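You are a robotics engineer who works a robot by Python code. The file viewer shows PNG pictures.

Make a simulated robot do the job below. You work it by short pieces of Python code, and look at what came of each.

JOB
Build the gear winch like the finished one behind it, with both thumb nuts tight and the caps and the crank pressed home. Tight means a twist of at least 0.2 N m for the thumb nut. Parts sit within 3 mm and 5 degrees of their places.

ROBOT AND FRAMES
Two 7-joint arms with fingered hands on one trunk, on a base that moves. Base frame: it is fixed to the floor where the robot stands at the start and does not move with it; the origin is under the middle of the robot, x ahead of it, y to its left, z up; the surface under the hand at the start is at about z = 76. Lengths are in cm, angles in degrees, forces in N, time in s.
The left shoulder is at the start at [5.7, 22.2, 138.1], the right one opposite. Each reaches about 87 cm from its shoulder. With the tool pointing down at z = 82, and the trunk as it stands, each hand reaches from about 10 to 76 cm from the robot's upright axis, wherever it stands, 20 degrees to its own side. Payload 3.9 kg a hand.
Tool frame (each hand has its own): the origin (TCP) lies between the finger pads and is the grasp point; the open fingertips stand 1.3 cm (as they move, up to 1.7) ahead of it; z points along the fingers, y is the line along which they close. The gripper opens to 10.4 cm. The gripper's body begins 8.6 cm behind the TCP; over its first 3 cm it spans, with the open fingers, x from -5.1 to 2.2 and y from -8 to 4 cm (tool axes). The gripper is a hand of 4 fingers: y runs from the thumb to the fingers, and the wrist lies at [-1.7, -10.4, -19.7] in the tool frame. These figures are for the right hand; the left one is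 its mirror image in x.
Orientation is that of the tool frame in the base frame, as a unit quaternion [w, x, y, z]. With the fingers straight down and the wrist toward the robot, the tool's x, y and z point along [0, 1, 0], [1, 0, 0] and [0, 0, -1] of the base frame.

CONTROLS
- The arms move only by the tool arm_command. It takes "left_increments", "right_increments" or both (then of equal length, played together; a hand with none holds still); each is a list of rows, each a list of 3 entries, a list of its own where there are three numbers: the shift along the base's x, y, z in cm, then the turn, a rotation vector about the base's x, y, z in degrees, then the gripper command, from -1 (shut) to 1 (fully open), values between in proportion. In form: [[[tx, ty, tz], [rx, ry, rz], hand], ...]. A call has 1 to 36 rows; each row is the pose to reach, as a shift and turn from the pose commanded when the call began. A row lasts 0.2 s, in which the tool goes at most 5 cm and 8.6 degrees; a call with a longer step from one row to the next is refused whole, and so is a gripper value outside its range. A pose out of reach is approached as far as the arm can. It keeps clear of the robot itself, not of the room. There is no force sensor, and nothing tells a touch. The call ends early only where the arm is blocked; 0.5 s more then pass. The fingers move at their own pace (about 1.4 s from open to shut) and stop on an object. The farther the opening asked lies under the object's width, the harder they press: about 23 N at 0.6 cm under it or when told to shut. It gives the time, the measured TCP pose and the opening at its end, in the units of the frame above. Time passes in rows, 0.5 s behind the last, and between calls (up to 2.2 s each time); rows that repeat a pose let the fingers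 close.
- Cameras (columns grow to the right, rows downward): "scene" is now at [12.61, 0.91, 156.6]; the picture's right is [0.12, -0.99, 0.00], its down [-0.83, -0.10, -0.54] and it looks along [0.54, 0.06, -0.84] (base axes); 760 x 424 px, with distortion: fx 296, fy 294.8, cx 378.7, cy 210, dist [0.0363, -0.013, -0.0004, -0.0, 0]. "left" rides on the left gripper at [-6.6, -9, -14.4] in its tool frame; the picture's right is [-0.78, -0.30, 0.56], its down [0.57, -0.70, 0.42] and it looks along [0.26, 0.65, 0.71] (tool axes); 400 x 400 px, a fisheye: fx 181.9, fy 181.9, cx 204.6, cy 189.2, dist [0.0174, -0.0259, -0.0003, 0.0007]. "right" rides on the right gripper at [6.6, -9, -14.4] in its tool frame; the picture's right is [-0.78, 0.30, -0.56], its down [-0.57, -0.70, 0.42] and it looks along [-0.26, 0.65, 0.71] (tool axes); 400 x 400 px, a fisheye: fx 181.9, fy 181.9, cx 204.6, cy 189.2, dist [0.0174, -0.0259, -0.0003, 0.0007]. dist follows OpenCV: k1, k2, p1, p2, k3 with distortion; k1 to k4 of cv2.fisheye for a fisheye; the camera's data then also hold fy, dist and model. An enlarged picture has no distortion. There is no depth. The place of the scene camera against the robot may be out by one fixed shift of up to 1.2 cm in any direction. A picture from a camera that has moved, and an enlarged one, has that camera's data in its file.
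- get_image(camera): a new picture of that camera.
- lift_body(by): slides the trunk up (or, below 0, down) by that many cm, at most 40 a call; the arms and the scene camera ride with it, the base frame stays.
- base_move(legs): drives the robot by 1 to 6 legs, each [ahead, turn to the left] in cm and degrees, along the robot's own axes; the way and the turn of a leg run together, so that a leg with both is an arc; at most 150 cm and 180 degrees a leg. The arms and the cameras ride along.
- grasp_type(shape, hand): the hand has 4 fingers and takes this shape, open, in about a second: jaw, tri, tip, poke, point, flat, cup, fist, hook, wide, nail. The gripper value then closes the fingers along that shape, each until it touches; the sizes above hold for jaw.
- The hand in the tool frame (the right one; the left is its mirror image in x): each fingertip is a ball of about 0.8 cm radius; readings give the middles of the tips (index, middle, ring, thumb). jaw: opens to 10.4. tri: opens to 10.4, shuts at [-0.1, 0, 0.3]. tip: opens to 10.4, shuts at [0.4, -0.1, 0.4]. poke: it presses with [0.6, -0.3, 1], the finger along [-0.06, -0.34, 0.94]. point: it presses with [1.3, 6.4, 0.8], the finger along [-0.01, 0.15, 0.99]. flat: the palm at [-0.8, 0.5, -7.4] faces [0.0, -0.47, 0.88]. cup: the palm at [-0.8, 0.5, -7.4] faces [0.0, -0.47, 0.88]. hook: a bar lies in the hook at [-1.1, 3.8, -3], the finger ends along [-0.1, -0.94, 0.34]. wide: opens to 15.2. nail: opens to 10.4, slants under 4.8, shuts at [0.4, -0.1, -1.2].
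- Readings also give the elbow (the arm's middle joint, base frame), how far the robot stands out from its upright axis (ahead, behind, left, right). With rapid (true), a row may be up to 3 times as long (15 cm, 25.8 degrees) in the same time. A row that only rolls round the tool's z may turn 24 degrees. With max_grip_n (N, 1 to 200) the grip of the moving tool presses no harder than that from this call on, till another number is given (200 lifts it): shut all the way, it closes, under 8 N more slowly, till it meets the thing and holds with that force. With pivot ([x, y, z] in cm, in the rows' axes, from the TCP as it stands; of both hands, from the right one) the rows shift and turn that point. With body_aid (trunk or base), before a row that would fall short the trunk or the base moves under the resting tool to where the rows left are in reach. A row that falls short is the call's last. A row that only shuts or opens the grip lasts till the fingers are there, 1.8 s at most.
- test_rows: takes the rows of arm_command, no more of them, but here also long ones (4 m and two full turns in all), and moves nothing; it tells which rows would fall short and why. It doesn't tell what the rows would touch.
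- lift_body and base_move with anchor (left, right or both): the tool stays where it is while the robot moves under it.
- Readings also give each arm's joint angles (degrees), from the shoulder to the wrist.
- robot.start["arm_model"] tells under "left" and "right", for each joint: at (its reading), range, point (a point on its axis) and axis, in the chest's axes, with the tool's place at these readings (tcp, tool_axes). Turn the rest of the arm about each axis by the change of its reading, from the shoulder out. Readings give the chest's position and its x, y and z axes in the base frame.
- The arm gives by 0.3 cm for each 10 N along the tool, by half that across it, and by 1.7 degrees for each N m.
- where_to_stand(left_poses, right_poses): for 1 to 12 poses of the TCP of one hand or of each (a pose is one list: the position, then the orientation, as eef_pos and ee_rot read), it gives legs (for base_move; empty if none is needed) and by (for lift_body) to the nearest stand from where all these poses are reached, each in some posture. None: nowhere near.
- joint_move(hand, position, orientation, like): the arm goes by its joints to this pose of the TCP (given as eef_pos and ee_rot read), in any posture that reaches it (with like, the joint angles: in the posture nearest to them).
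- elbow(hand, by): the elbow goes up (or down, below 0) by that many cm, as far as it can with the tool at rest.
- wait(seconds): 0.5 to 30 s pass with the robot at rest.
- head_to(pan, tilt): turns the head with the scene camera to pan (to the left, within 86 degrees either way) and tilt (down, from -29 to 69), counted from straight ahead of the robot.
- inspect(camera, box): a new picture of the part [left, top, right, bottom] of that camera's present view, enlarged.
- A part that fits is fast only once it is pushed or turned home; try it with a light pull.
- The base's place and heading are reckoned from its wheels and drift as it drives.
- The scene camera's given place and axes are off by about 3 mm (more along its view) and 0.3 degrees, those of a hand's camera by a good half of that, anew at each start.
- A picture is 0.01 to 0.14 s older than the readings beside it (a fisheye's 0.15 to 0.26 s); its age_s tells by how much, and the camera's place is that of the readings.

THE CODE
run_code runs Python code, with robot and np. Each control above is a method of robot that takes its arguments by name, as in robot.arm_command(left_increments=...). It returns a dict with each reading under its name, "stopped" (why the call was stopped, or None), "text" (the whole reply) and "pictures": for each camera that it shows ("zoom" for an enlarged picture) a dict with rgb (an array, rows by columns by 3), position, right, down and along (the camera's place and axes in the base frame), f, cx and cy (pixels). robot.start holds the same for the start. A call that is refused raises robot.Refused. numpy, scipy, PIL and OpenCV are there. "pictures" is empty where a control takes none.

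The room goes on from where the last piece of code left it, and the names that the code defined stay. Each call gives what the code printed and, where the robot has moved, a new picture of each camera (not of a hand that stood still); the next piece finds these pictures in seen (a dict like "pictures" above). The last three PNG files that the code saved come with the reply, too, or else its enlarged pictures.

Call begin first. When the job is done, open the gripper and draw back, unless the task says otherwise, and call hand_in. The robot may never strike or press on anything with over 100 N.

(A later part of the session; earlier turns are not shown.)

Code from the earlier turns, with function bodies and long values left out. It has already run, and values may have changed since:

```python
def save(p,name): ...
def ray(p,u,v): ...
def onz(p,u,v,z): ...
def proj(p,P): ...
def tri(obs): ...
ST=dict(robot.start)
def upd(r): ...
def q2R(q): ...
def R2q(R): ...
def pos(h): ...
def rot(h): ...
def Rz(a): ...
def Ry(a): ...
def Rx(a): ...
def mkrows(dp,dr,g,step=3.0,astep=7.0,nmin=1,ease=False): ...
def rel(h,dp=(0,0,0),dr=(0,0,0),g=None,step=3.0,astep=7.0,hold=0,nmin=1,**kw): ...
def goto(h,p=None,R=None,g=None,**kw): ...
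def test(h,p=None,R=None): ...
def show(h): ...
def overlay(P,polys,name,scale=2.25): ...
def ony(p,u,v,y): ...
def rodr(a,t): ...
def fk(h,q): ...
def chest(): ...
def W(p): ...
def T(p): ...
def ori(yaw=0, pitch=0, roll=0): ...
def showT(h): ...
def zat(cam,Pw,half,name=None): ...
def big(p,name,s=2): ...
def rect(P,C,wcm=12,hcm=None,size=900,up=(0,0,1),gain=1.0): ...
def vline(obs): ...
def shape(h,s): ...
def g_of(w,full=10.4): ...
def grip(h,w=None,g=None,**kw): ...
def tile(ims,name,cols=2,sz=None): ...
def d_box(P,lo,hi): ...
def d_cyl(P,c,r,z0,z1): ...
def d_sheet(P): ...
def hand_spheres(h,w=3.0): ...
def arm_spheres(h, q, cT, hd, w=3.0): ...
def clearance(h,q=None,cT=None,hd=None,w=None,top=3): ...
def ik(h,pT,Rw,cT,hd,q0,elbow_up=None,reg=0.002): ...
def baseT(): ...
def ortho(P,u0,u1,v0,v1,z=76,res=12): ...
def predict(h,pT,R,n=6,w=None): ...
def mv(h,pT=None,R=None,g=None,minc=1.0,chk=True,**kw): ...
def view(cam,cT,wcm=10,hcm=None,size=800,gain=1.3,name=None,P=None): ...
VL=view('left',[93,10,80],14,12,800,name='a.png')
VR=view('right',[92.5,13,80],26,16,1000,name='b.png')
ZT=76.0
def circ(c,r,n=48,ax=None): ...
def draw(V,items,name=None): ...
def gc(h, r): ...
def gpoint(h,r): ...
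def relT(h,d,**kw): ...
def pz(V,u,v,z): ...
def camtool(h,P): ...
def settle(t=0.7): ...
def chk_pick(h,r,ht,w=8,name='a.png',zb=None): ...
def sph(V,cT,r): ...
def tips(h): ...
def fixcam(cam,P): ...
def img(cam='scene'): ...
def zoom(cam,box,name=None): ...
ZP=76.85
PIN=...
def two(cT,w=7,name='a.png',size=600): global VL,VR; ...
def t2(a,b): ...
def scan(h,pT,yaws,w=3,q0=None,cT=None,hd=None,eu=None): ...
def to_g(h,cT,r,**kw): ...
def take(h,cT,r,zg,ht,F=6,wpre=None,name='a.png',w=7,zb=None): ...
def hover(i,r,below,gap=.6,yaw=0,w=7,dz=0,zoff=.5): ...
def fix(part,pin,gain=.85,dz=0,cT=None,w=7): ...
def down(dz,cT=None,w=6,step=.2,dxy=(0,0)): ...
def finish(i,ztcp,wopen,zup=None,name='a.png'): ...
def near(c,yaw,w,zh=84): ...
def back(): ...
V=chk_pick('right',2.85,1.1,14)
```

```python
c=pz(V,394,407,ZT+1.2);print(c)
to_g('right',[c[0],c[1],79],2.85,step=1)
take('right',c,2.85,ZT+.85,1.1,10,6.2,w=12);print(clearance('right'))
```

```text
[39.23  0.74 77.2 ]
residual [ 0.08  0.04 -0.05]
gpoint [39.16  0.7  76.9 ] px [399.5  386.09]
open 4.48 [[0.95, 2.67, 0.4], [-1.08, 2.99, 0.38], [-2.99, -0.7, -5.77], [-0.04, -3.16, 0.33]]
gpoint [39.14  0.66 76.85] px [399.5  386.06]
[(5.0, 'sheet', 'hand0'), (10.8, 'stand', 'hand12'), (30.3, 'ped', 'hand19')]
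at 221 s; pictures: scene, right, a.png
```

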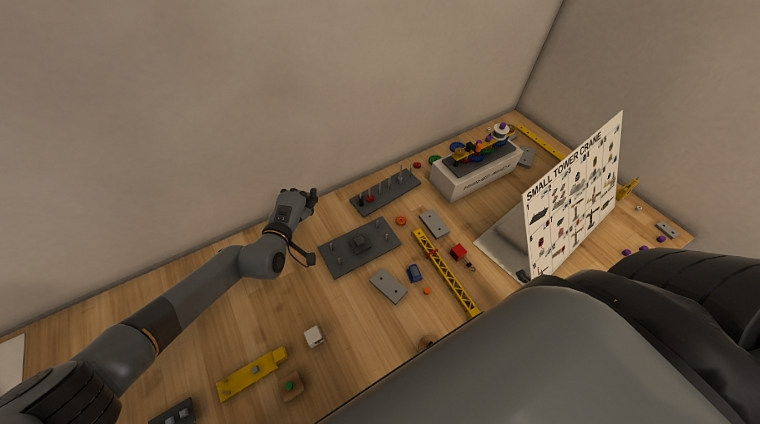

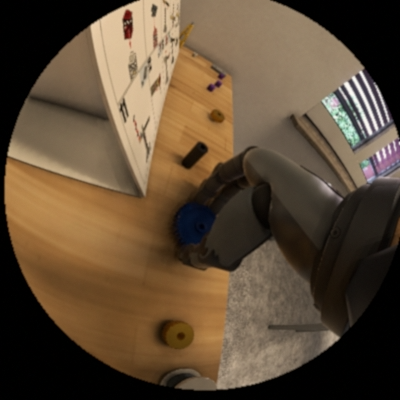

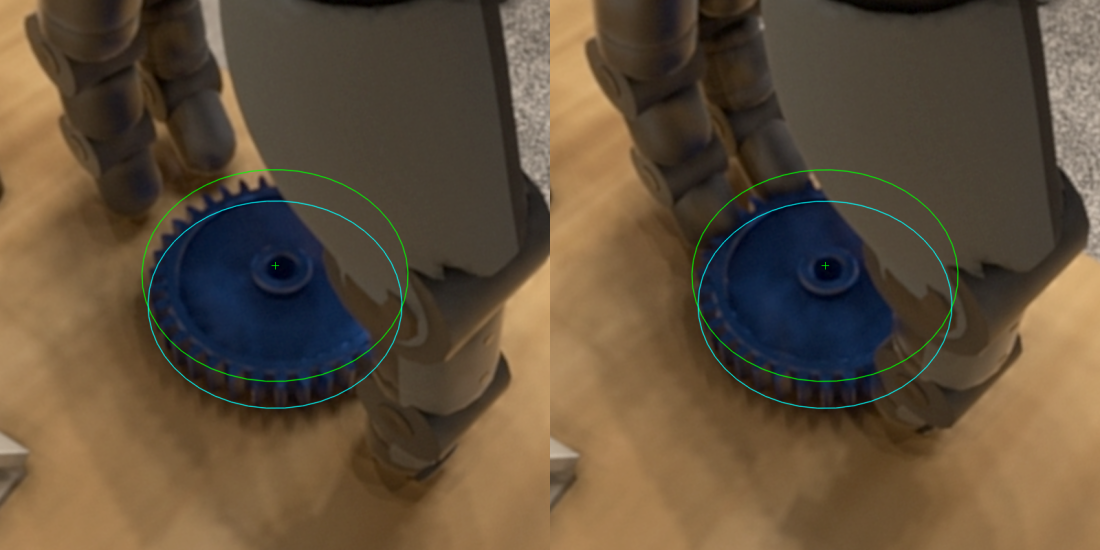

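```python
def back2():
    relT('right',[0,0,2],step=.7);p=T(pos('right'));mv('right',[p[0],p[1],83]);mv('right',[44,9,85],ori(-100));mv('right',[54,16,87],ori(-75));mv('right',[66,22,91],ori(-40));mv('right',[84,24,91],ori(-5))
back2();hover(2,2.85,.9,gap=.7,yaw=0,w=11,zoff=-1);print(ST['right_fingertips'])
```

```text
right T [91.96 16.52 84.26] ypr [ 0.18 -0.09 -0.07] open 4.46 J [18.4, 48.6, -39.4, 84.6, 28.5, -41.7, 38.5] elbowT [ 48.84   7.77 113.37] chestT [ 31.15  50.28 131.7 ]
[(5.4, 'sheet', 'elbow'), (7.3, 'back', 'hand5'), (13.4, 'ped', 'hand10')]
cams [76.58 44.02 90.46] [83.08 22.97 98.74]
[[0.95, 2.67, 0.4], [-1.08, 2.99, 0.38], [-3.04, -0.52, -6.43], [-0.04, -3.16, 0.33]]
at 233 s; pictures: scene, right, a.png
```

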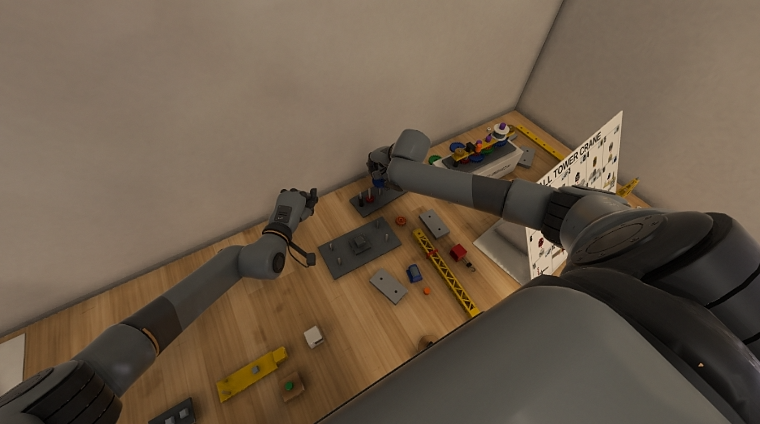

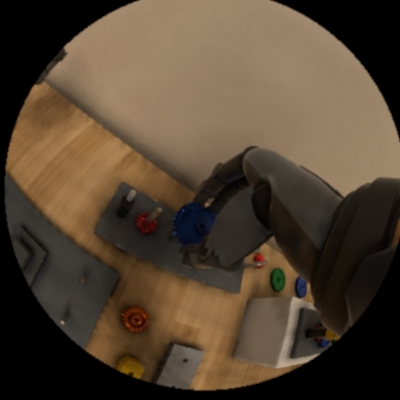

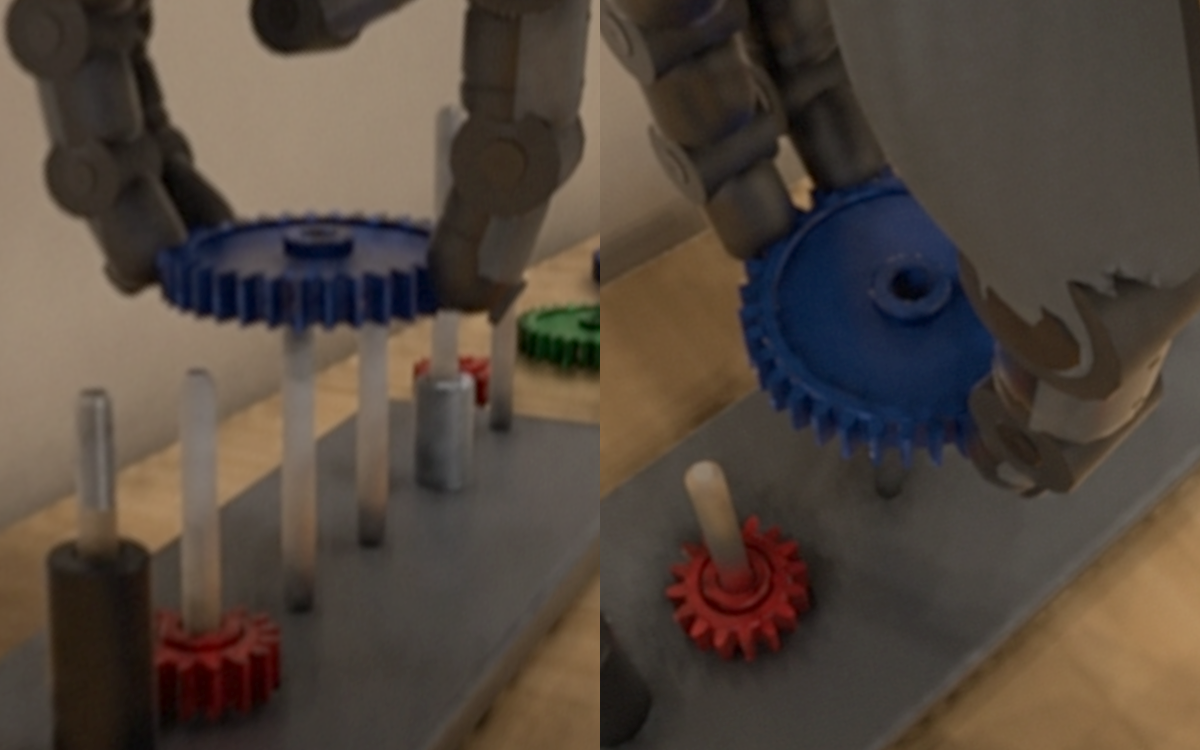

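```python
top,e1=t2((319,237),(910,283));pin,e2=t2((299.5,607),(888,487));print(top,e1,pin,e2)
fix(top,pin,gain=.95,cT=PIN[2]+[0,0,-1.5],w=9)
```

```text
[91.97 16.13 84.03] 0.12 [92.14 16.53 76.94] 0.12
offset [0.17 0.41 0.  ]
moved [0.15 0.46 0.1 ]
cams [76.58 44.03 90.45] [83.13 23.42 98.84]
at 234 s; pictures: scene, right, a.png
```

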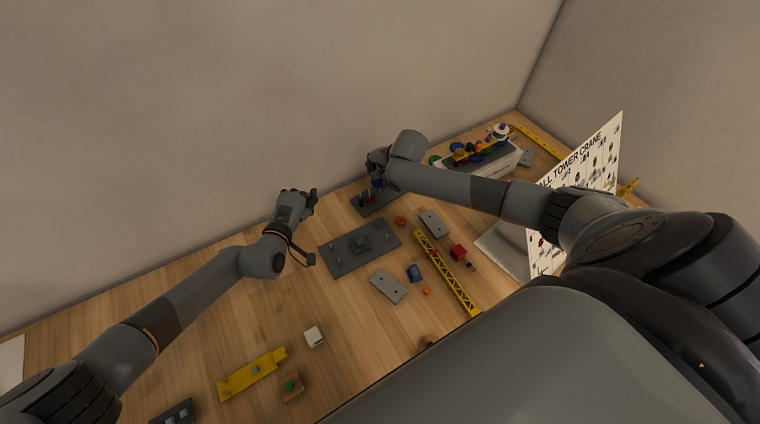

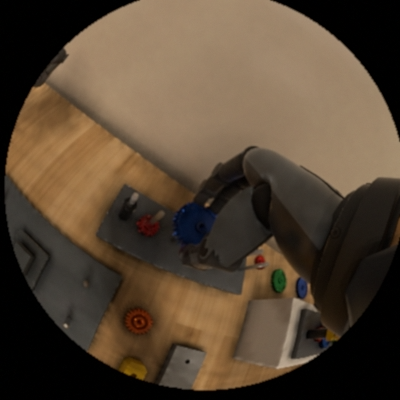

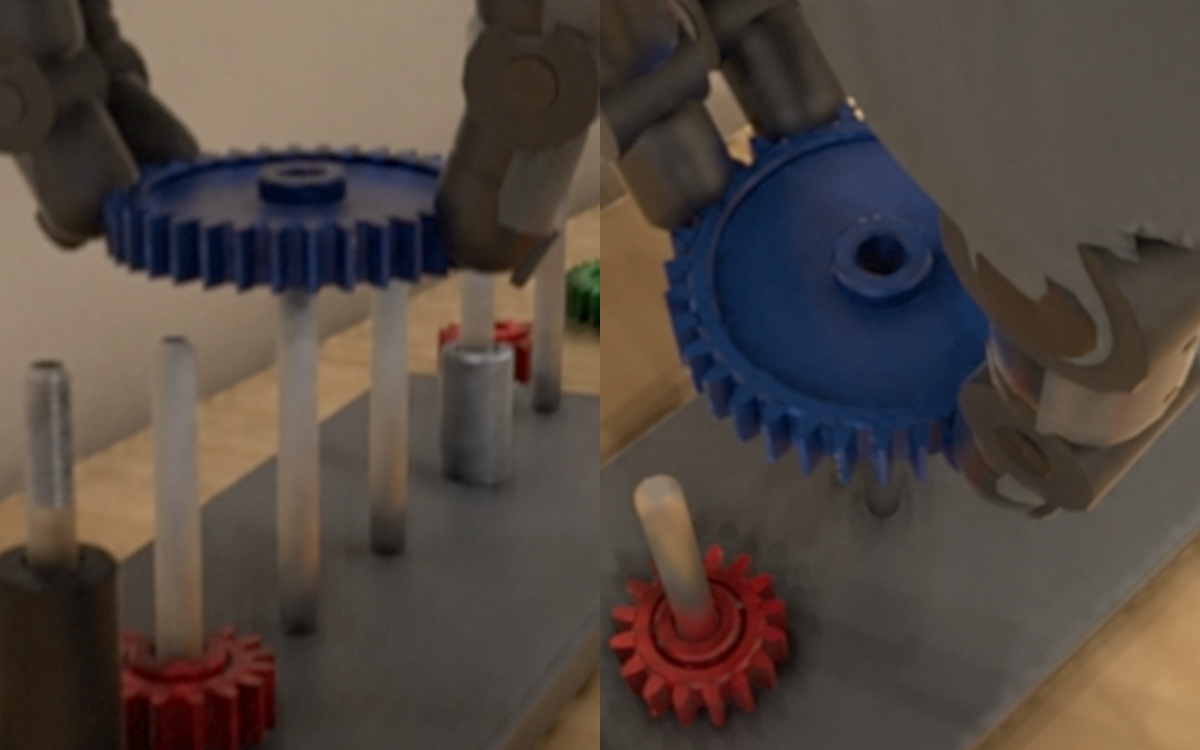

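```python
top,e1=t2((302,176),(881,254));pin,e2=t2((299.5,628),(882,503));print(top,e1,pin,e2);d=pin-top;print(d)
down(1.3,PIN[2]+[0,0,-1],9,dxy=d[:2]*.7)
```

```text
[92.05 16.6  84.06] 0.11 [92.08 16.64 76.98] 0.12
[ 0.04  0.04 -7.08]
moved [ 0.04  0.15 -1.36] 4.46
cams [76.58 44.02 90.46] [83.19 23.49 97.55]
at 237 s; pictures: scene, right, a.png
```

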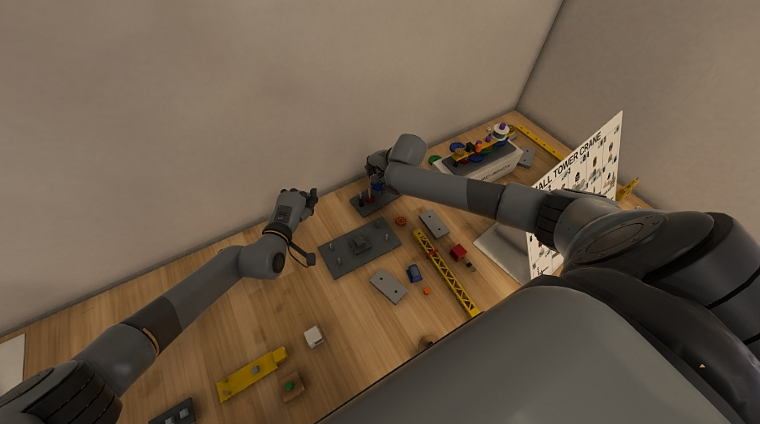

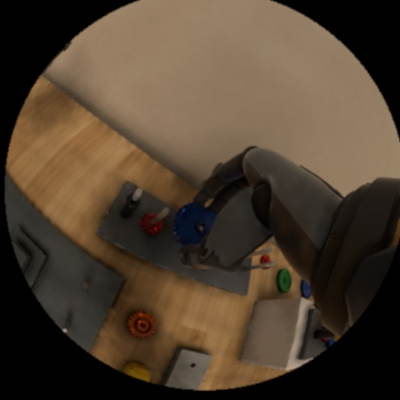

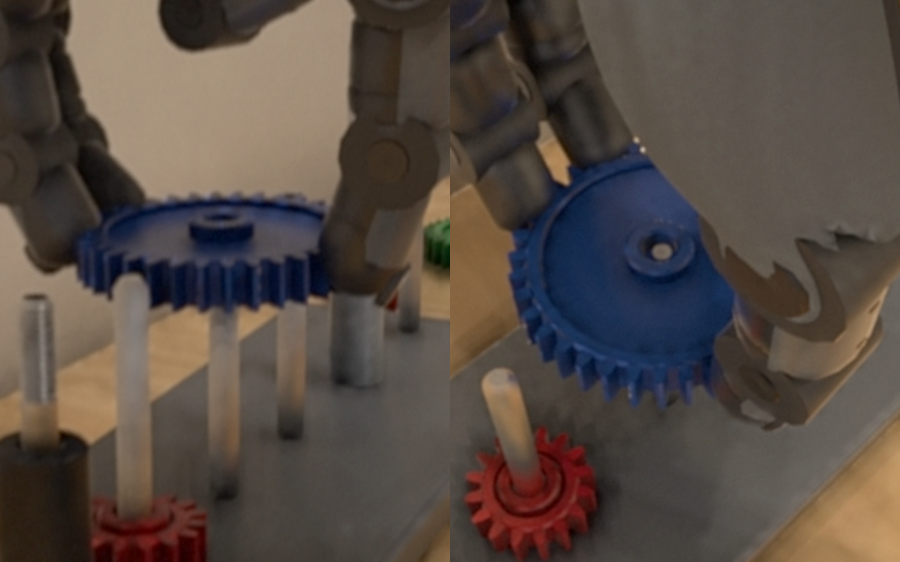

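```python
finish(2,80.2,6.2)
```

```text
pred ((5.6, 'sheet', 'elbow'), 0.0)
[92.17 17.1  80.3 ] [(5.9, 'sheet', 'elbow'), (7.1, 'back', 'hand6'), (13.6, 'ped', 'hand10')]
at 243 s; pictures: scene, right, a.png
```

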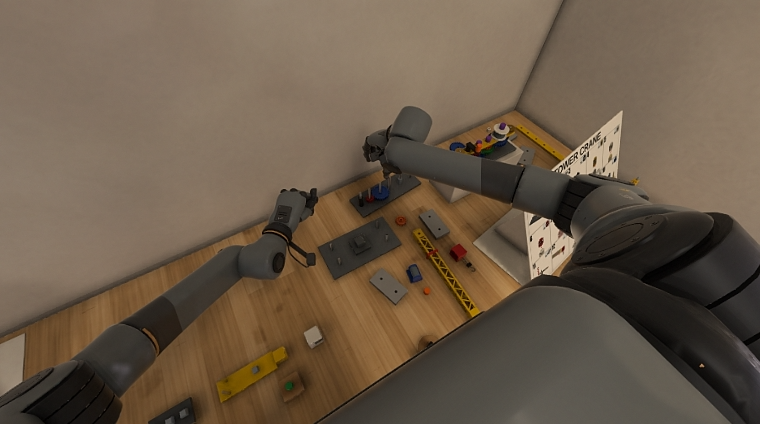

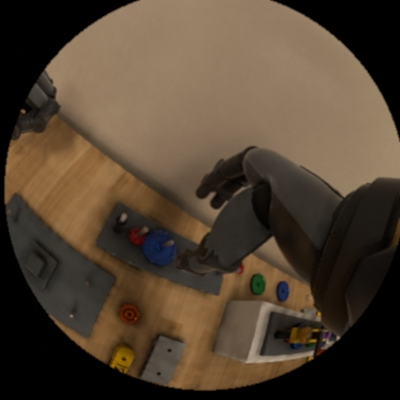

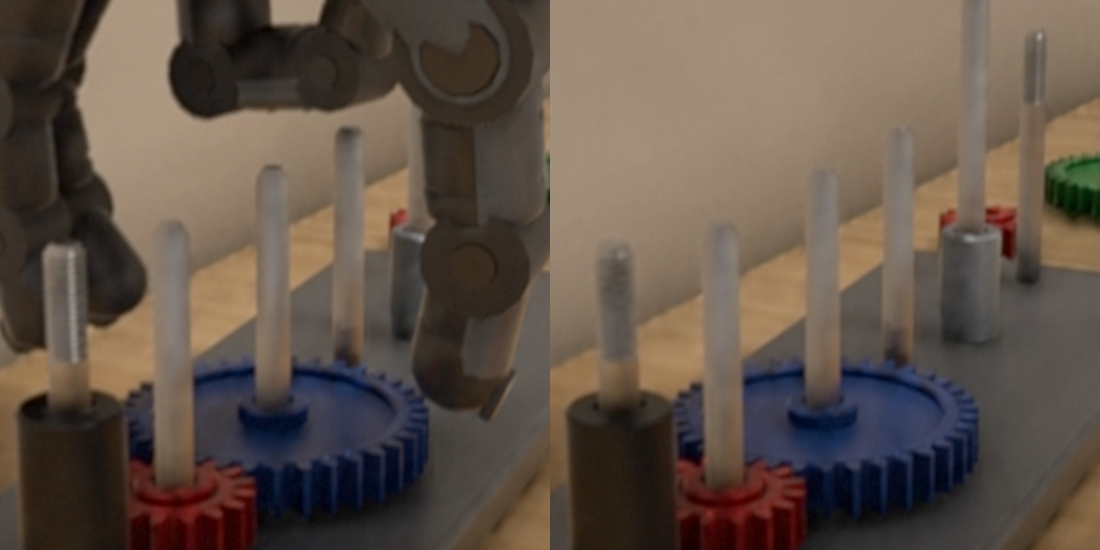

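```python
two([91.9,18,78],8,size=500)
print('blue hub',pz(VL,0,0,78))
it=[(circ([*PIN[2][:2],ZP+1.2],.62),(0,255,0)),(circ([*PIN[1][:2],ZP+1.2],.62),(0,255,0))]
tile([draw(VL,it),draw(VR,it)],'a.png')
for n,c,w in[('gray1',[38.3,25.5,78],3),('black2',[41.4,-7.8,79],3),('nut1',[39.6,11,77.3],4),('drum',[37.9,17.3,78.5],6)]:
    print(n);scan('right',c,range(-150,91,30),w,q0=[-45,50,-30,120,-7,-70,100])
```

```text
cams [76.58 44.03 90.45] [ 83.41  23.41 104.64]
blue hub [107.92   3.28  78.  ]
gray1
-150 0.0 [ -54.    4.  -29.  117.  -26. -103.  163.] [(21.8, 'sheet', 'hand19'), (24.9, 'stand', 'hand18')]
-120 0.0 [-55.  17. -39. 116. -36. -95. 153.] [(23.4, 'sheet', 'hand5'), (23.7, 'stand', 'hand5')]
-90 0.0 [-56.  30. -47. 116. -46. -85. 144.] [(22.7, 'stand', 'hand5'), (22.8, 'sheet', 'hand5')]
-60 0.0 [-55.  43. -51. 115. -56. -72. 136.] [(22.8, 'sheet', 'hand6'), (22.8, 'stand', 'hand6')]
-30 0.0 [-53.  57. -54. 113. -67. -59. 131.] [(22.2, 'sheet', 'hand9'), (22.4, 'stand', 'hand10')]
0 0.0 [-47.  70. -57. 112. -79. -45. 129.] [(22.1, 'stand', 'hand10'), (22.3, 'sheet', 'hand9')]
30 0.0 [-34.  81. -64. 111. -95. -31. 132.] [(23.1, 'stand', 'hand10'), (23.5, 'sheet', 'hand15')]
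60 0.0 [-60.  64. -31. 113. -41.  10.  37.] [(20.3, 'sheet', 'hand21'), (23.6, 'stand', 'hand16')]
90 0.0 [-34.  82. -53. 112. -53.  16.  42.] [(15.7, 'sheet', 'hand22'), (22.1, 'stand', 'hand17')]
black2
-150 0.0 [-39.  31.   9. 101.  12. -94. 139.] [(-0.2, 'sheet', 'hand19'), (7.1, 'stand', 'hand12')]
-120 0.0 [-50.  38.   2. 106.   3. -75. 127.] [(-0.1, 'sheet', 'hand19'), (8.2, 'stand', 'hand12')]
-90 0.0 [-59.  43.  -1. 106.  -8. -52. 118.] [(3.3, 'sheet', 'hand18'), (8.6, 'stand', 'hand0')]
-60 0.0 [-64.  41.   3. 100. -20. -24. 101.] [(3.0, 'sheet', 'hand0'), (7.4, 'stand', 'hand3')]
-30 0.01 [-64.  42.   7.  90. -29.   4.  88.] [(2.3, 'sheet', 'hand0'), (6.7, 'stand', 'hand3')]
0 0.0 [-62.  55.  -1.  83.  -9.  24.  55.] [(2.2, 'sheet', 'hand3'), (6.8, 'stand', 'hand3')]
30 0.0 [-54.  68. -14.  72.  -9.  44.  40.] [(2.1, 'sheet', 'hand4'), (6.7, 'stand', 'hand4')]
60 0.0 [-41.  76. -30.  62. -15.  59.  26.] [(2.3, 'sheet', 'hand1'), (7.3, 'stand', 'hand10')]
90 0.0 [-27.  80. -43.  57. -28.  68.  12.] [(2.8, 'sheet', 'hand10'), (7.9, 'stand', 'hand10')]
nut1
-150 0.0 [ -48.   14.  -10.  115.   -9. -100.  152.] [(7.3, 'sheet', 'hand19'), (13.0, 'stand', 'hand12')]
-120 0.0 [-55.  26. -20. 117. -20. -86. 142.] [(9.9, 'sheet', 'hand3'), (13.1, 'stand', 'hand3')]
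-90 0.0 [-61.  38. -25. 116. -32. -69. 136.] [(8.7, 'sheet', 'hand5'), (11.3, 'stand', 'hand3')]
-60 0.0 [-64.  51. -28. 112. -47. -51. 136.] [(8.7, 'sheet', 'hand5'), (10.4, 'stand', 'hand3')]
-30 0.0 [-57.  73. -39. 107. -67. -43. 151.] [(8.7, 'sheet', 'hand6'), (10.4, 'stand', 'hand4')]
0 0.0 [-41.  87. -55. 101. -91. -40. 163.] [(8.5, 'sheet', 'hand10'), (10.6, 'stand', 'hand10')]
30 0.02 [-64.  76. -25. 115.  57.  16. -26.] [(9.4, 'sheet', 'hand10'), (10.5, 'stand', 'hand10')]
60 0.0 [-60.  70. -20.  97. -26.  30.  29.] [(10.1, 'sheet', 'hand16'), (11.8, 'stand', 'hand10')]
90 0.0 [-44.  83. -36.  95. -35.  37.  23.] [(7.9, 'sheet', 'hand17'), (12.1, 'stand', 'hand12')]
drum
-150 0.0 [ -54.    9.  -18.  120.  -17. -101.  156.] [(13.8, 'sheet', 'hand19'), (19.1, 'stand', 'hand18')]
-120 0.0 [-58.  23. -28. 120. -28. -89. 147.] [(15.7, 'sheet', 'hand3'), (17.8, 'stand', 'hand3')]
-90 0.0 [-62.  36. -35. 119. -39. -75. 141.] [(14.2, 'sheet', 'hand5'), (15.8, 'stand', 'hand3')]
-60 0.0 [-63.  52. -39. 116. -52. -62. 139.] [(14.1, 'sheet', 'hand6'), (15.1, 'stand', 'hand3')]
-30 0.0 [-58.  68. -45. 112. -67. -51. 143.] [(14.5, 'sheet', 'hand6'), (15.1, 'stand', 'hand4')]
0 0.0 [-46.  82. -54. 109. -86. -43. 148.] [(15.0, 'sheet', 'hand10'), (16.0, 'stand', 'hand10')]
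30 0.01 [-64.  80. -27. 126.  93.  17. -62.] [(16.0, 'sheet', 'hand10'), (16.5, 'stand', 'hand10')]
60 0.01 [-64.  72. -25. 110. -18.  19.  19.] [(15.5, 'sheet', 'hand16'), (17.7, 'stand', 'hand11')]
90 0.0 [-48.  84. -37. 106. -40.  28.  27.] [(12.0, 'sheet', 'hand21'), (16.5, 'stand', 'hand12')]
at 243 s; pictures: a.png
```

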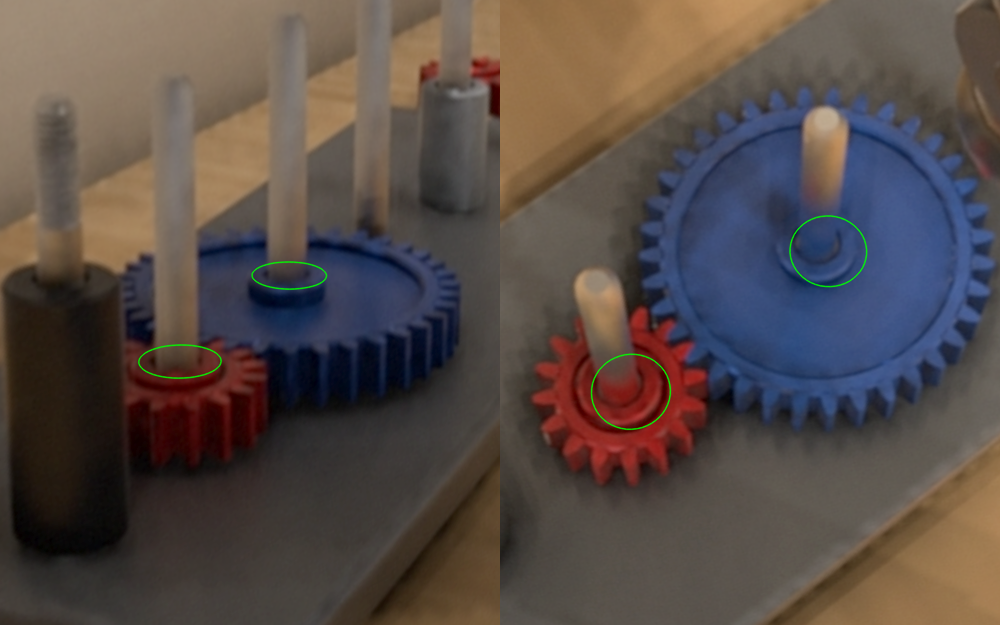

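```python
mv('right',[82,24,93],ori(-10),g=g_of(3));mv('right',[66,24,90],ori(-40));mv('right',[52,23,85.5],ori(-65));showT('right')
mv('right',[40,24,83.5],ori(-80));mv('right',[38.3,25.6,81],ori(-80));settle();showT('right')
V=chk_pick('right',.6,2.4,8)
```

```text
right T [51.78 23.18 85.51] ypr [-65.11  -0.15   0.29] open 2.91 J [-42.7, 42.7, -43.8, 132.2, -36.4, -88.0, 117.3] elbowT [ 19.42  11.53 114.91] chestT [ 31.12  50.26 131.55]
right T [38.34 25.46 81.21] ypr [-80.1   -0.25  -0.07] open 2.91 J [-55.8, 39.7, -51.5, 122.4, -47.8, -86.1, 142.0] elbowT [ 14.38  14.85 118.95] chestT [ 31.03  50.27 131.67]
gpoint [38.22 25.26 80.86] px [399.5  360.41]
at 250 s; pictures: scene, right, a.png
```

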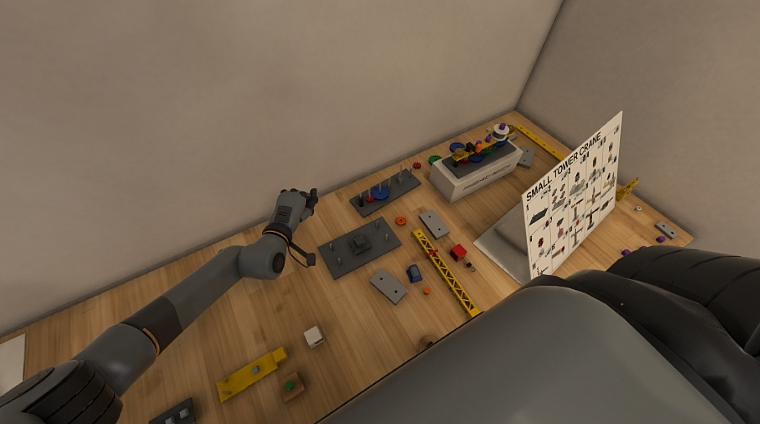

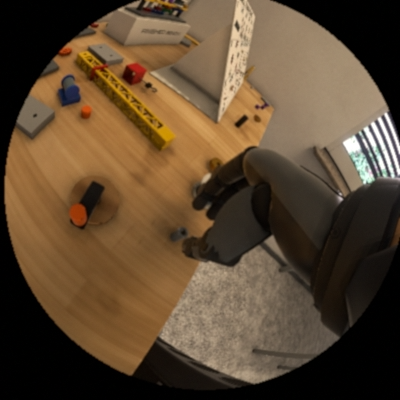

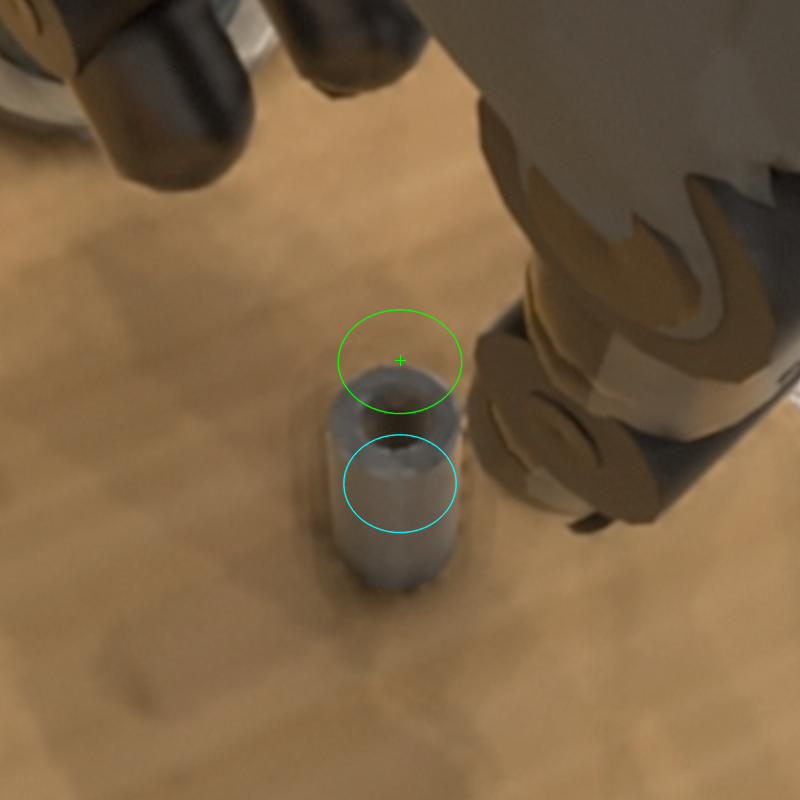

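```python
c=pz(V,395,420,ZT+2.4);print(c)
to_g('right',[c[0],c[1],80],.6,step=.7)
take('right',c,.6,ZT+1.7,2.4,6,2.0)
```

```text
[38.56 25.85 78.4 ]
residual [-0.02 -0.04  0.07]
gpoint [38.58 25.89 77.63] px [399.5  348.67]
open 0.58 [[0.76, 1.03, 0.36], [-1.08, 1.01, 0.4], [-3.02, -0.58, -6.22], [0.04, -1.13, 0.35]]
gpoint [38.58 25.89 77.63] px [399.5  348.64]
at 256 s; pictures: scene, right, a.png
```

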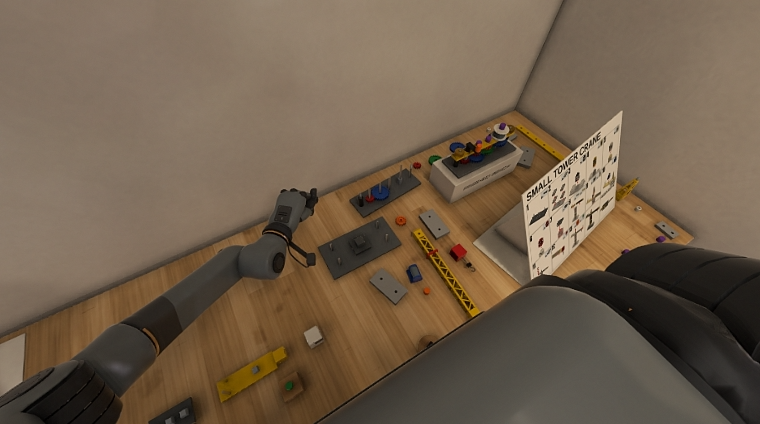

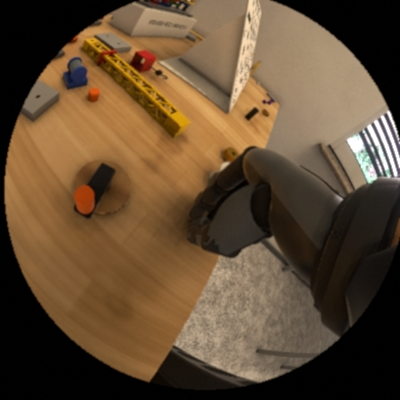

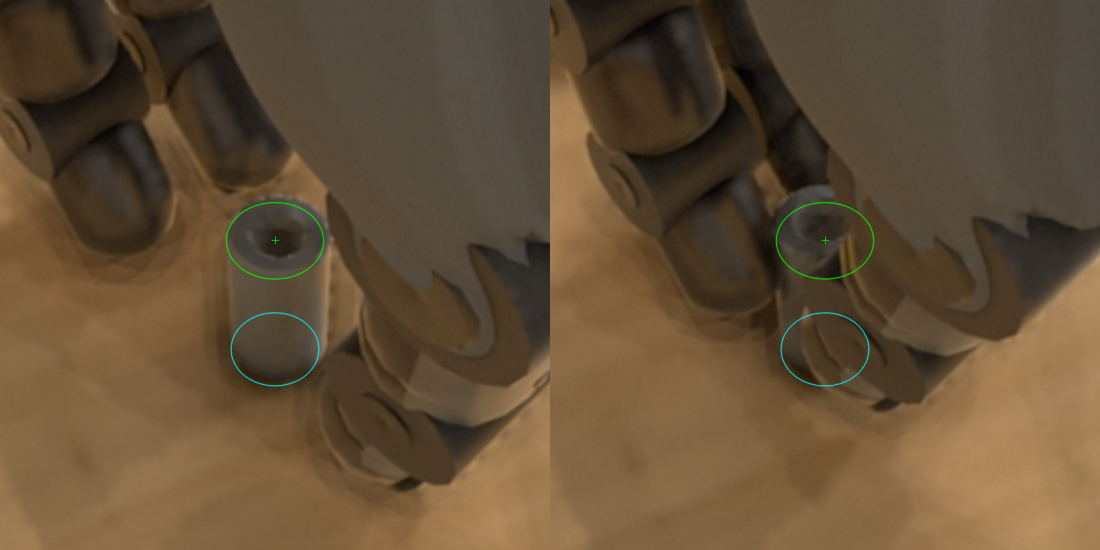

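```python
PIN[:,:2]+=[0.05,0.3]
def back3():
    relT('right',[0,0,2],step=.7);p=T(pos('right'));mv('right',[p[0],p[1],83]);mv('right',[42,22,84.5],ori(-80));mv('right',[52,22,86.5],ori(-65));mv('right',[66,24,90],ori(-40));mv('right',[84,24,91],ori(-5))
back3();hover(1,.6,1.65,gap=.6,yaw=0,w=7,zoff=0);print(ST['right_fingertips'])
```

```text
right T [91.74 20.68 85.2 ] ypr [-0.14 -0.01 -0.16] open 0.63 J [19.9, 48.2, -43.3, 88.7, 23.7, -45.2, 46.2] elbowT [ 49.16   8.24 113.29] chestT [ 31.02  50.2  131.69]
[(6.6, 'sheet', 'elbow'), (8.4, 'back', 'hand5'), (17.3, 'ped', 'hand10')]
cams [76.58 44.03 90.46] [82.81 27.25 99.71]
[[0.77, 0.97, 0.31], [-1.04, 1.03, 0.38], [-3.05, -0.47, -6.45], [-0.03, -1.08, 0.2]]
at 267 s; pictures: scene, right, a.png
```

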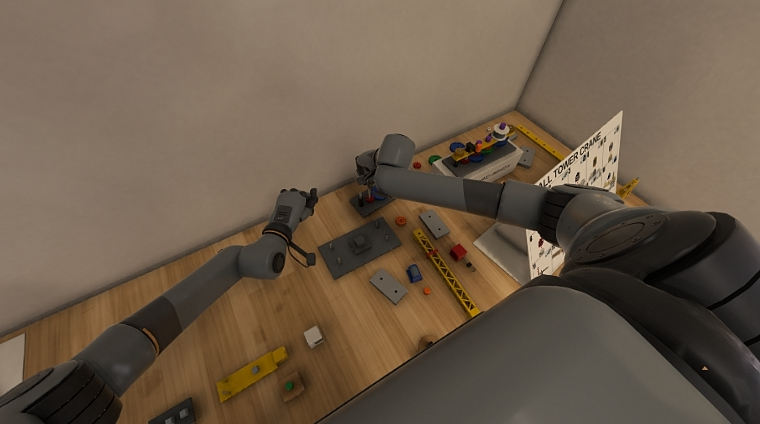

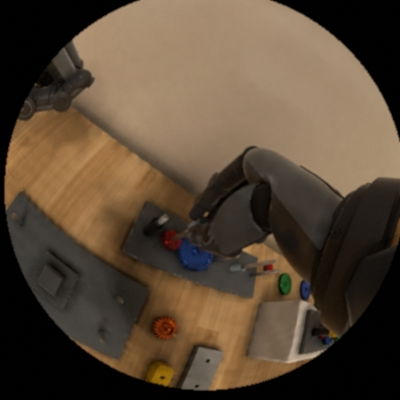

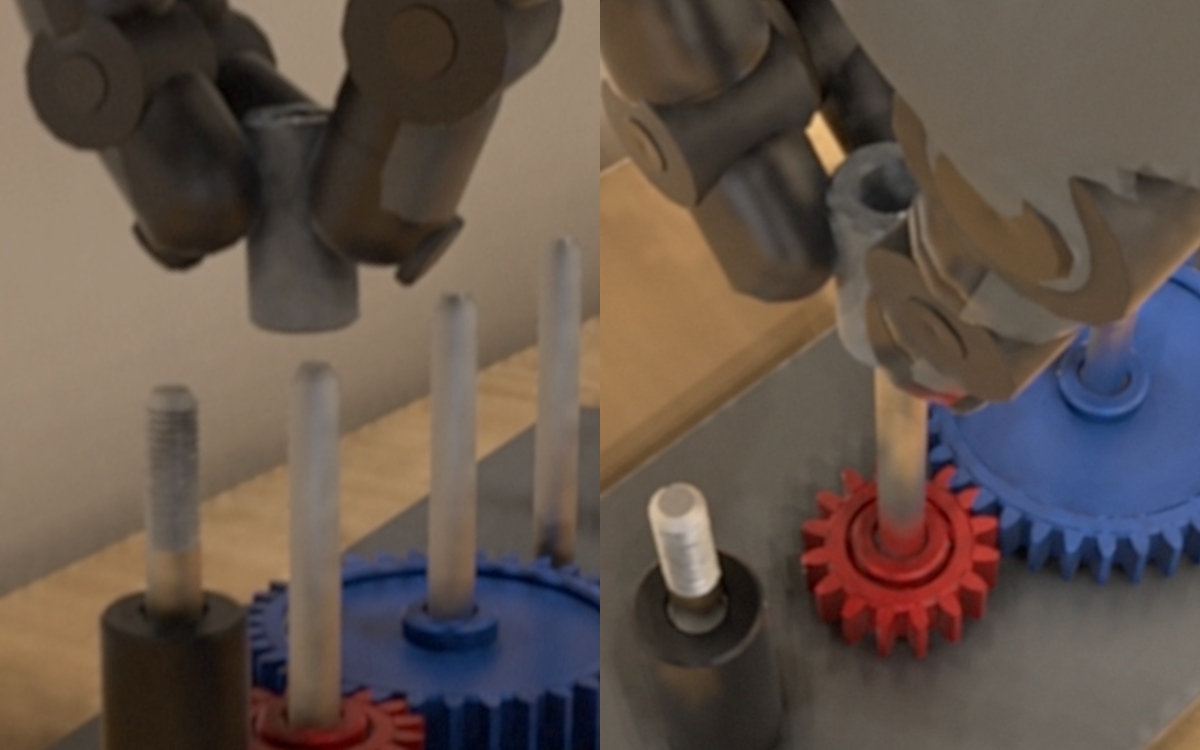

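```python
top,e1=t2((296,117),(888,190));bot,e3=t2((303,320),(891,325));pin,e2=t2((313.5,720),(901,533));print(top,e1,bot,e3,pin,e2)
fix(bot,pin,gain=.9,dz=-.1,cT=PIN[1],w=7)
```

```text
[92.04 20.48 85.48] 0.09 [91.97 20.49 83.1 ] 0.11 [91.9  20.39 78.02] 0.12
offset [-0.08 -0.1   0.  ]
moved [-0.05  0.03 -0.11]
cams [76.58 44.03 90.45] [82.82 27.11 99.6 ]
at 268 s; pictures: scene, a.png
```

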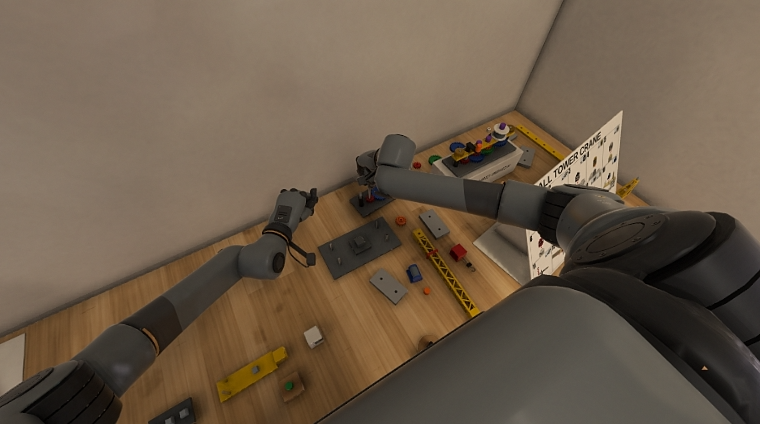

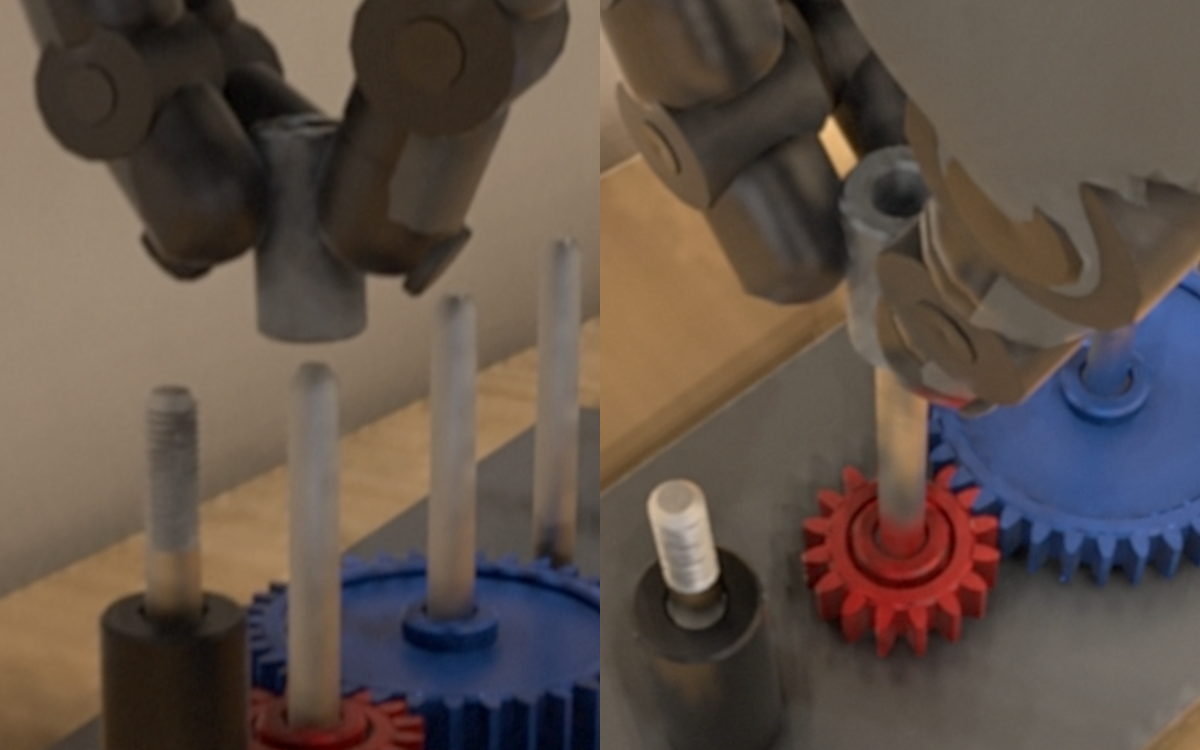

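```python
down(1.3,PIN[1],7)
```

```text
moved [ 0.05  0.13 -1.44] 0.64
cams [76.56 44.03 90.47] [82.85 27.19 98.2 ]
at 270 s; pictures: scene, right, a.png
```

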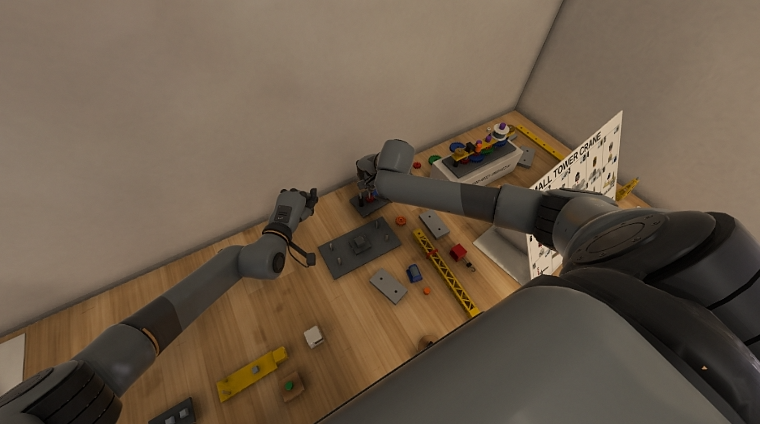

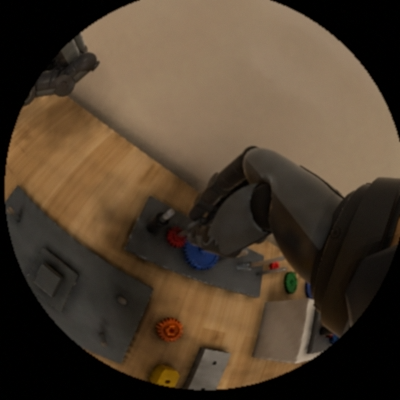

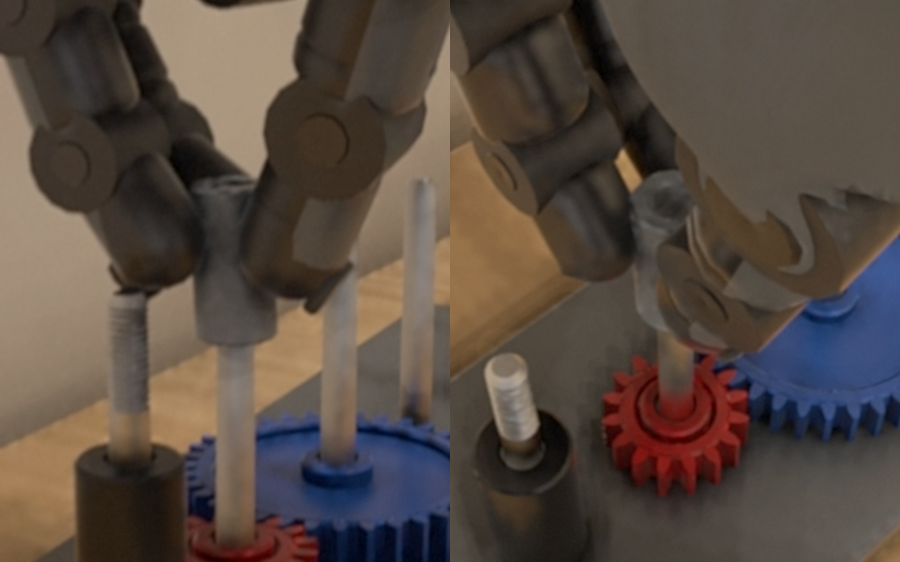

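```python
finish(1,80.6,2.4,name='b.png')
mv('right',[82,24,93],ori(-10),g=g_of(3.2));mv('right',[62,22,92],ori(-45));mv('right',[54,16,87],ori(-75));mv('right',[44,8,85],ori(-85));mv('right',[40,0,83.5],ori(-80));showT('right')
print(predict('right',[41.5,-7.5,82.5],ori(-75)))
mv('right',[41.5,-7.5,82.5],ori(-75));settle();showT('right');print(clearance('right'))
V=chk_pick('right',.75,3.65,9)
```

```text
pred ((6.8, 'sheet', 'elbow'), 0.0)
[91.79 20.79 80.62] [(6.9, 'sheet', 'elbow'), (8.5, 'back', 'hand5'), (16.8, 'ped', 'hand10')]
right T [39.98  0.02 83.55] ypr [-80.22  -0.11   0.02] open 3.19 J [-67.7, 92.9, -27.1, 122.6, -18.4, -57.4, 171.3] elbowT [ 28.98   0.28 135.49] chestT [ 31.07  50.07 131.47]
(((4.6, 'sheet', 'hand0'), 0.63), 0.7, array([-64.,  94., -26., 110., -20., -44., 170.]))
right T [41.44 -7.37 82.39] ypr [-74.98   0.45  -0.1 ] open 3.19 J [-64.3, 93.6, -26.8, 109.0, -21.5, -43.9, 172.0] elbowT [ 29.17  -0.03 135.45] chestT [ 31.1   50.18 131.97]
[(5.2, 'sheet', 'hand0'), (9.4, 'stand', 'hand0'), (33.1, 'ped', 'hand18')]
gpoint [41.33 -7.56 82.04] px [399.5 345.8]
at 286 s; pictures: scene, right, b.png, a.png
```

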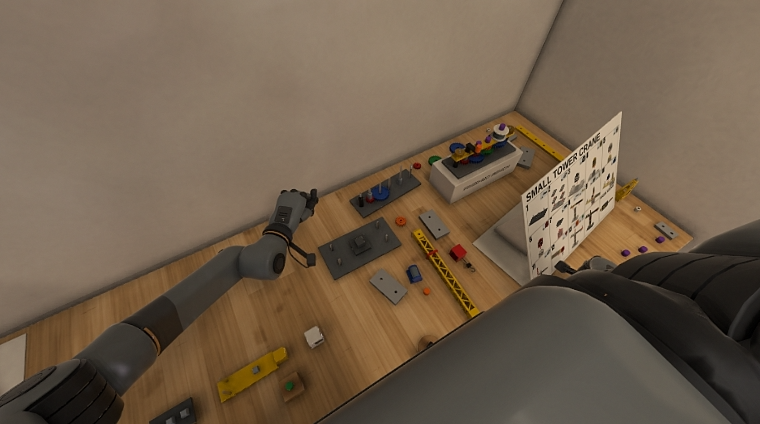

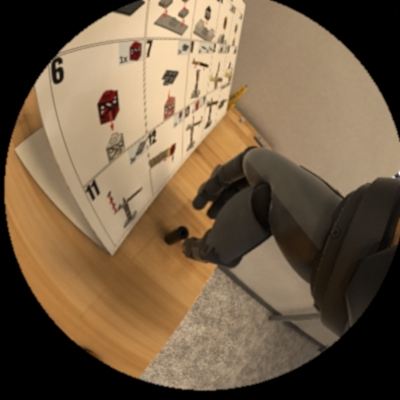

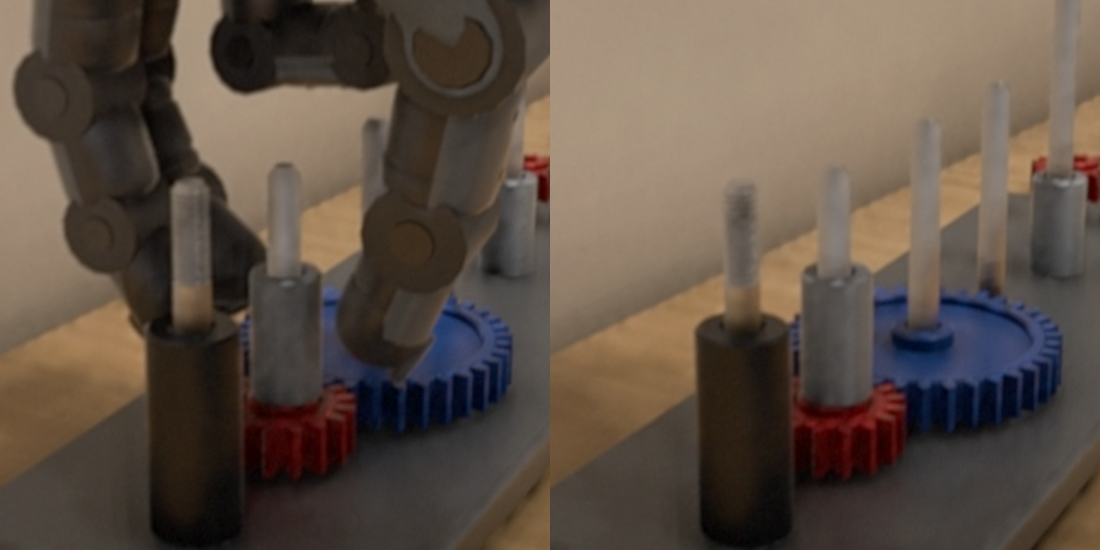

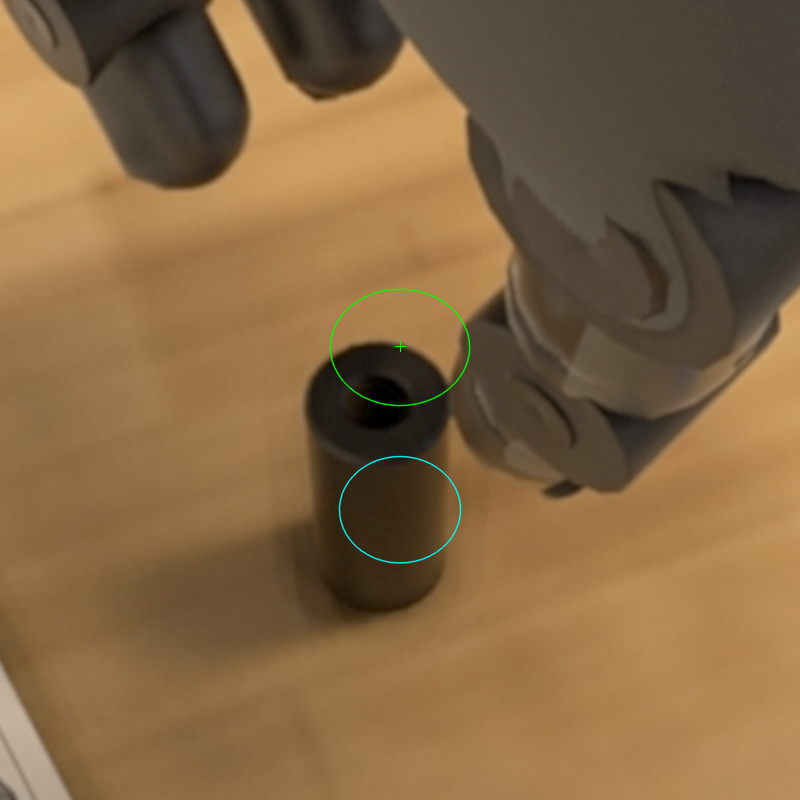

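```python
c=pz(V,378,403,ZT+3.65);print(c)
r=upd(robot.elbow(hand='right',by=-10));print(r['text'][:0]);showT('right')
to_g('right',[c[0],c[1],81.5],.75,step=.7);settle();showT('right')
V=chk_pick('right',.75,3.65,8)
```

```text
[41.81 -6.97 79.65]

right T [41.45 -7.38 82.39] ypr [-74.98   0.45  -0.1 ] open 3.19 J [-64.3, 93.6, -26.8, 109.0, -21.5, -43.9, 172.0] elbowT [ 29.17  -0.03 135.45] chestT [ 31.11  50.18 131.97]
right T [42.   -6.85 81.85] ypr [-74.98   0.45  -0.1 ] open 3.19 J [-61.7, 91.7, -28.1, 109.3, -20.3, -45.0, 169.1] elbowT [ 29.11  -0.12 134.74] chestT [ 31.11  50.17 131.97]
gpoint [41.89 -7.04 81.5 ] px [399.5  337.73]
at 288 s; pictures: scene, right, a.png
```

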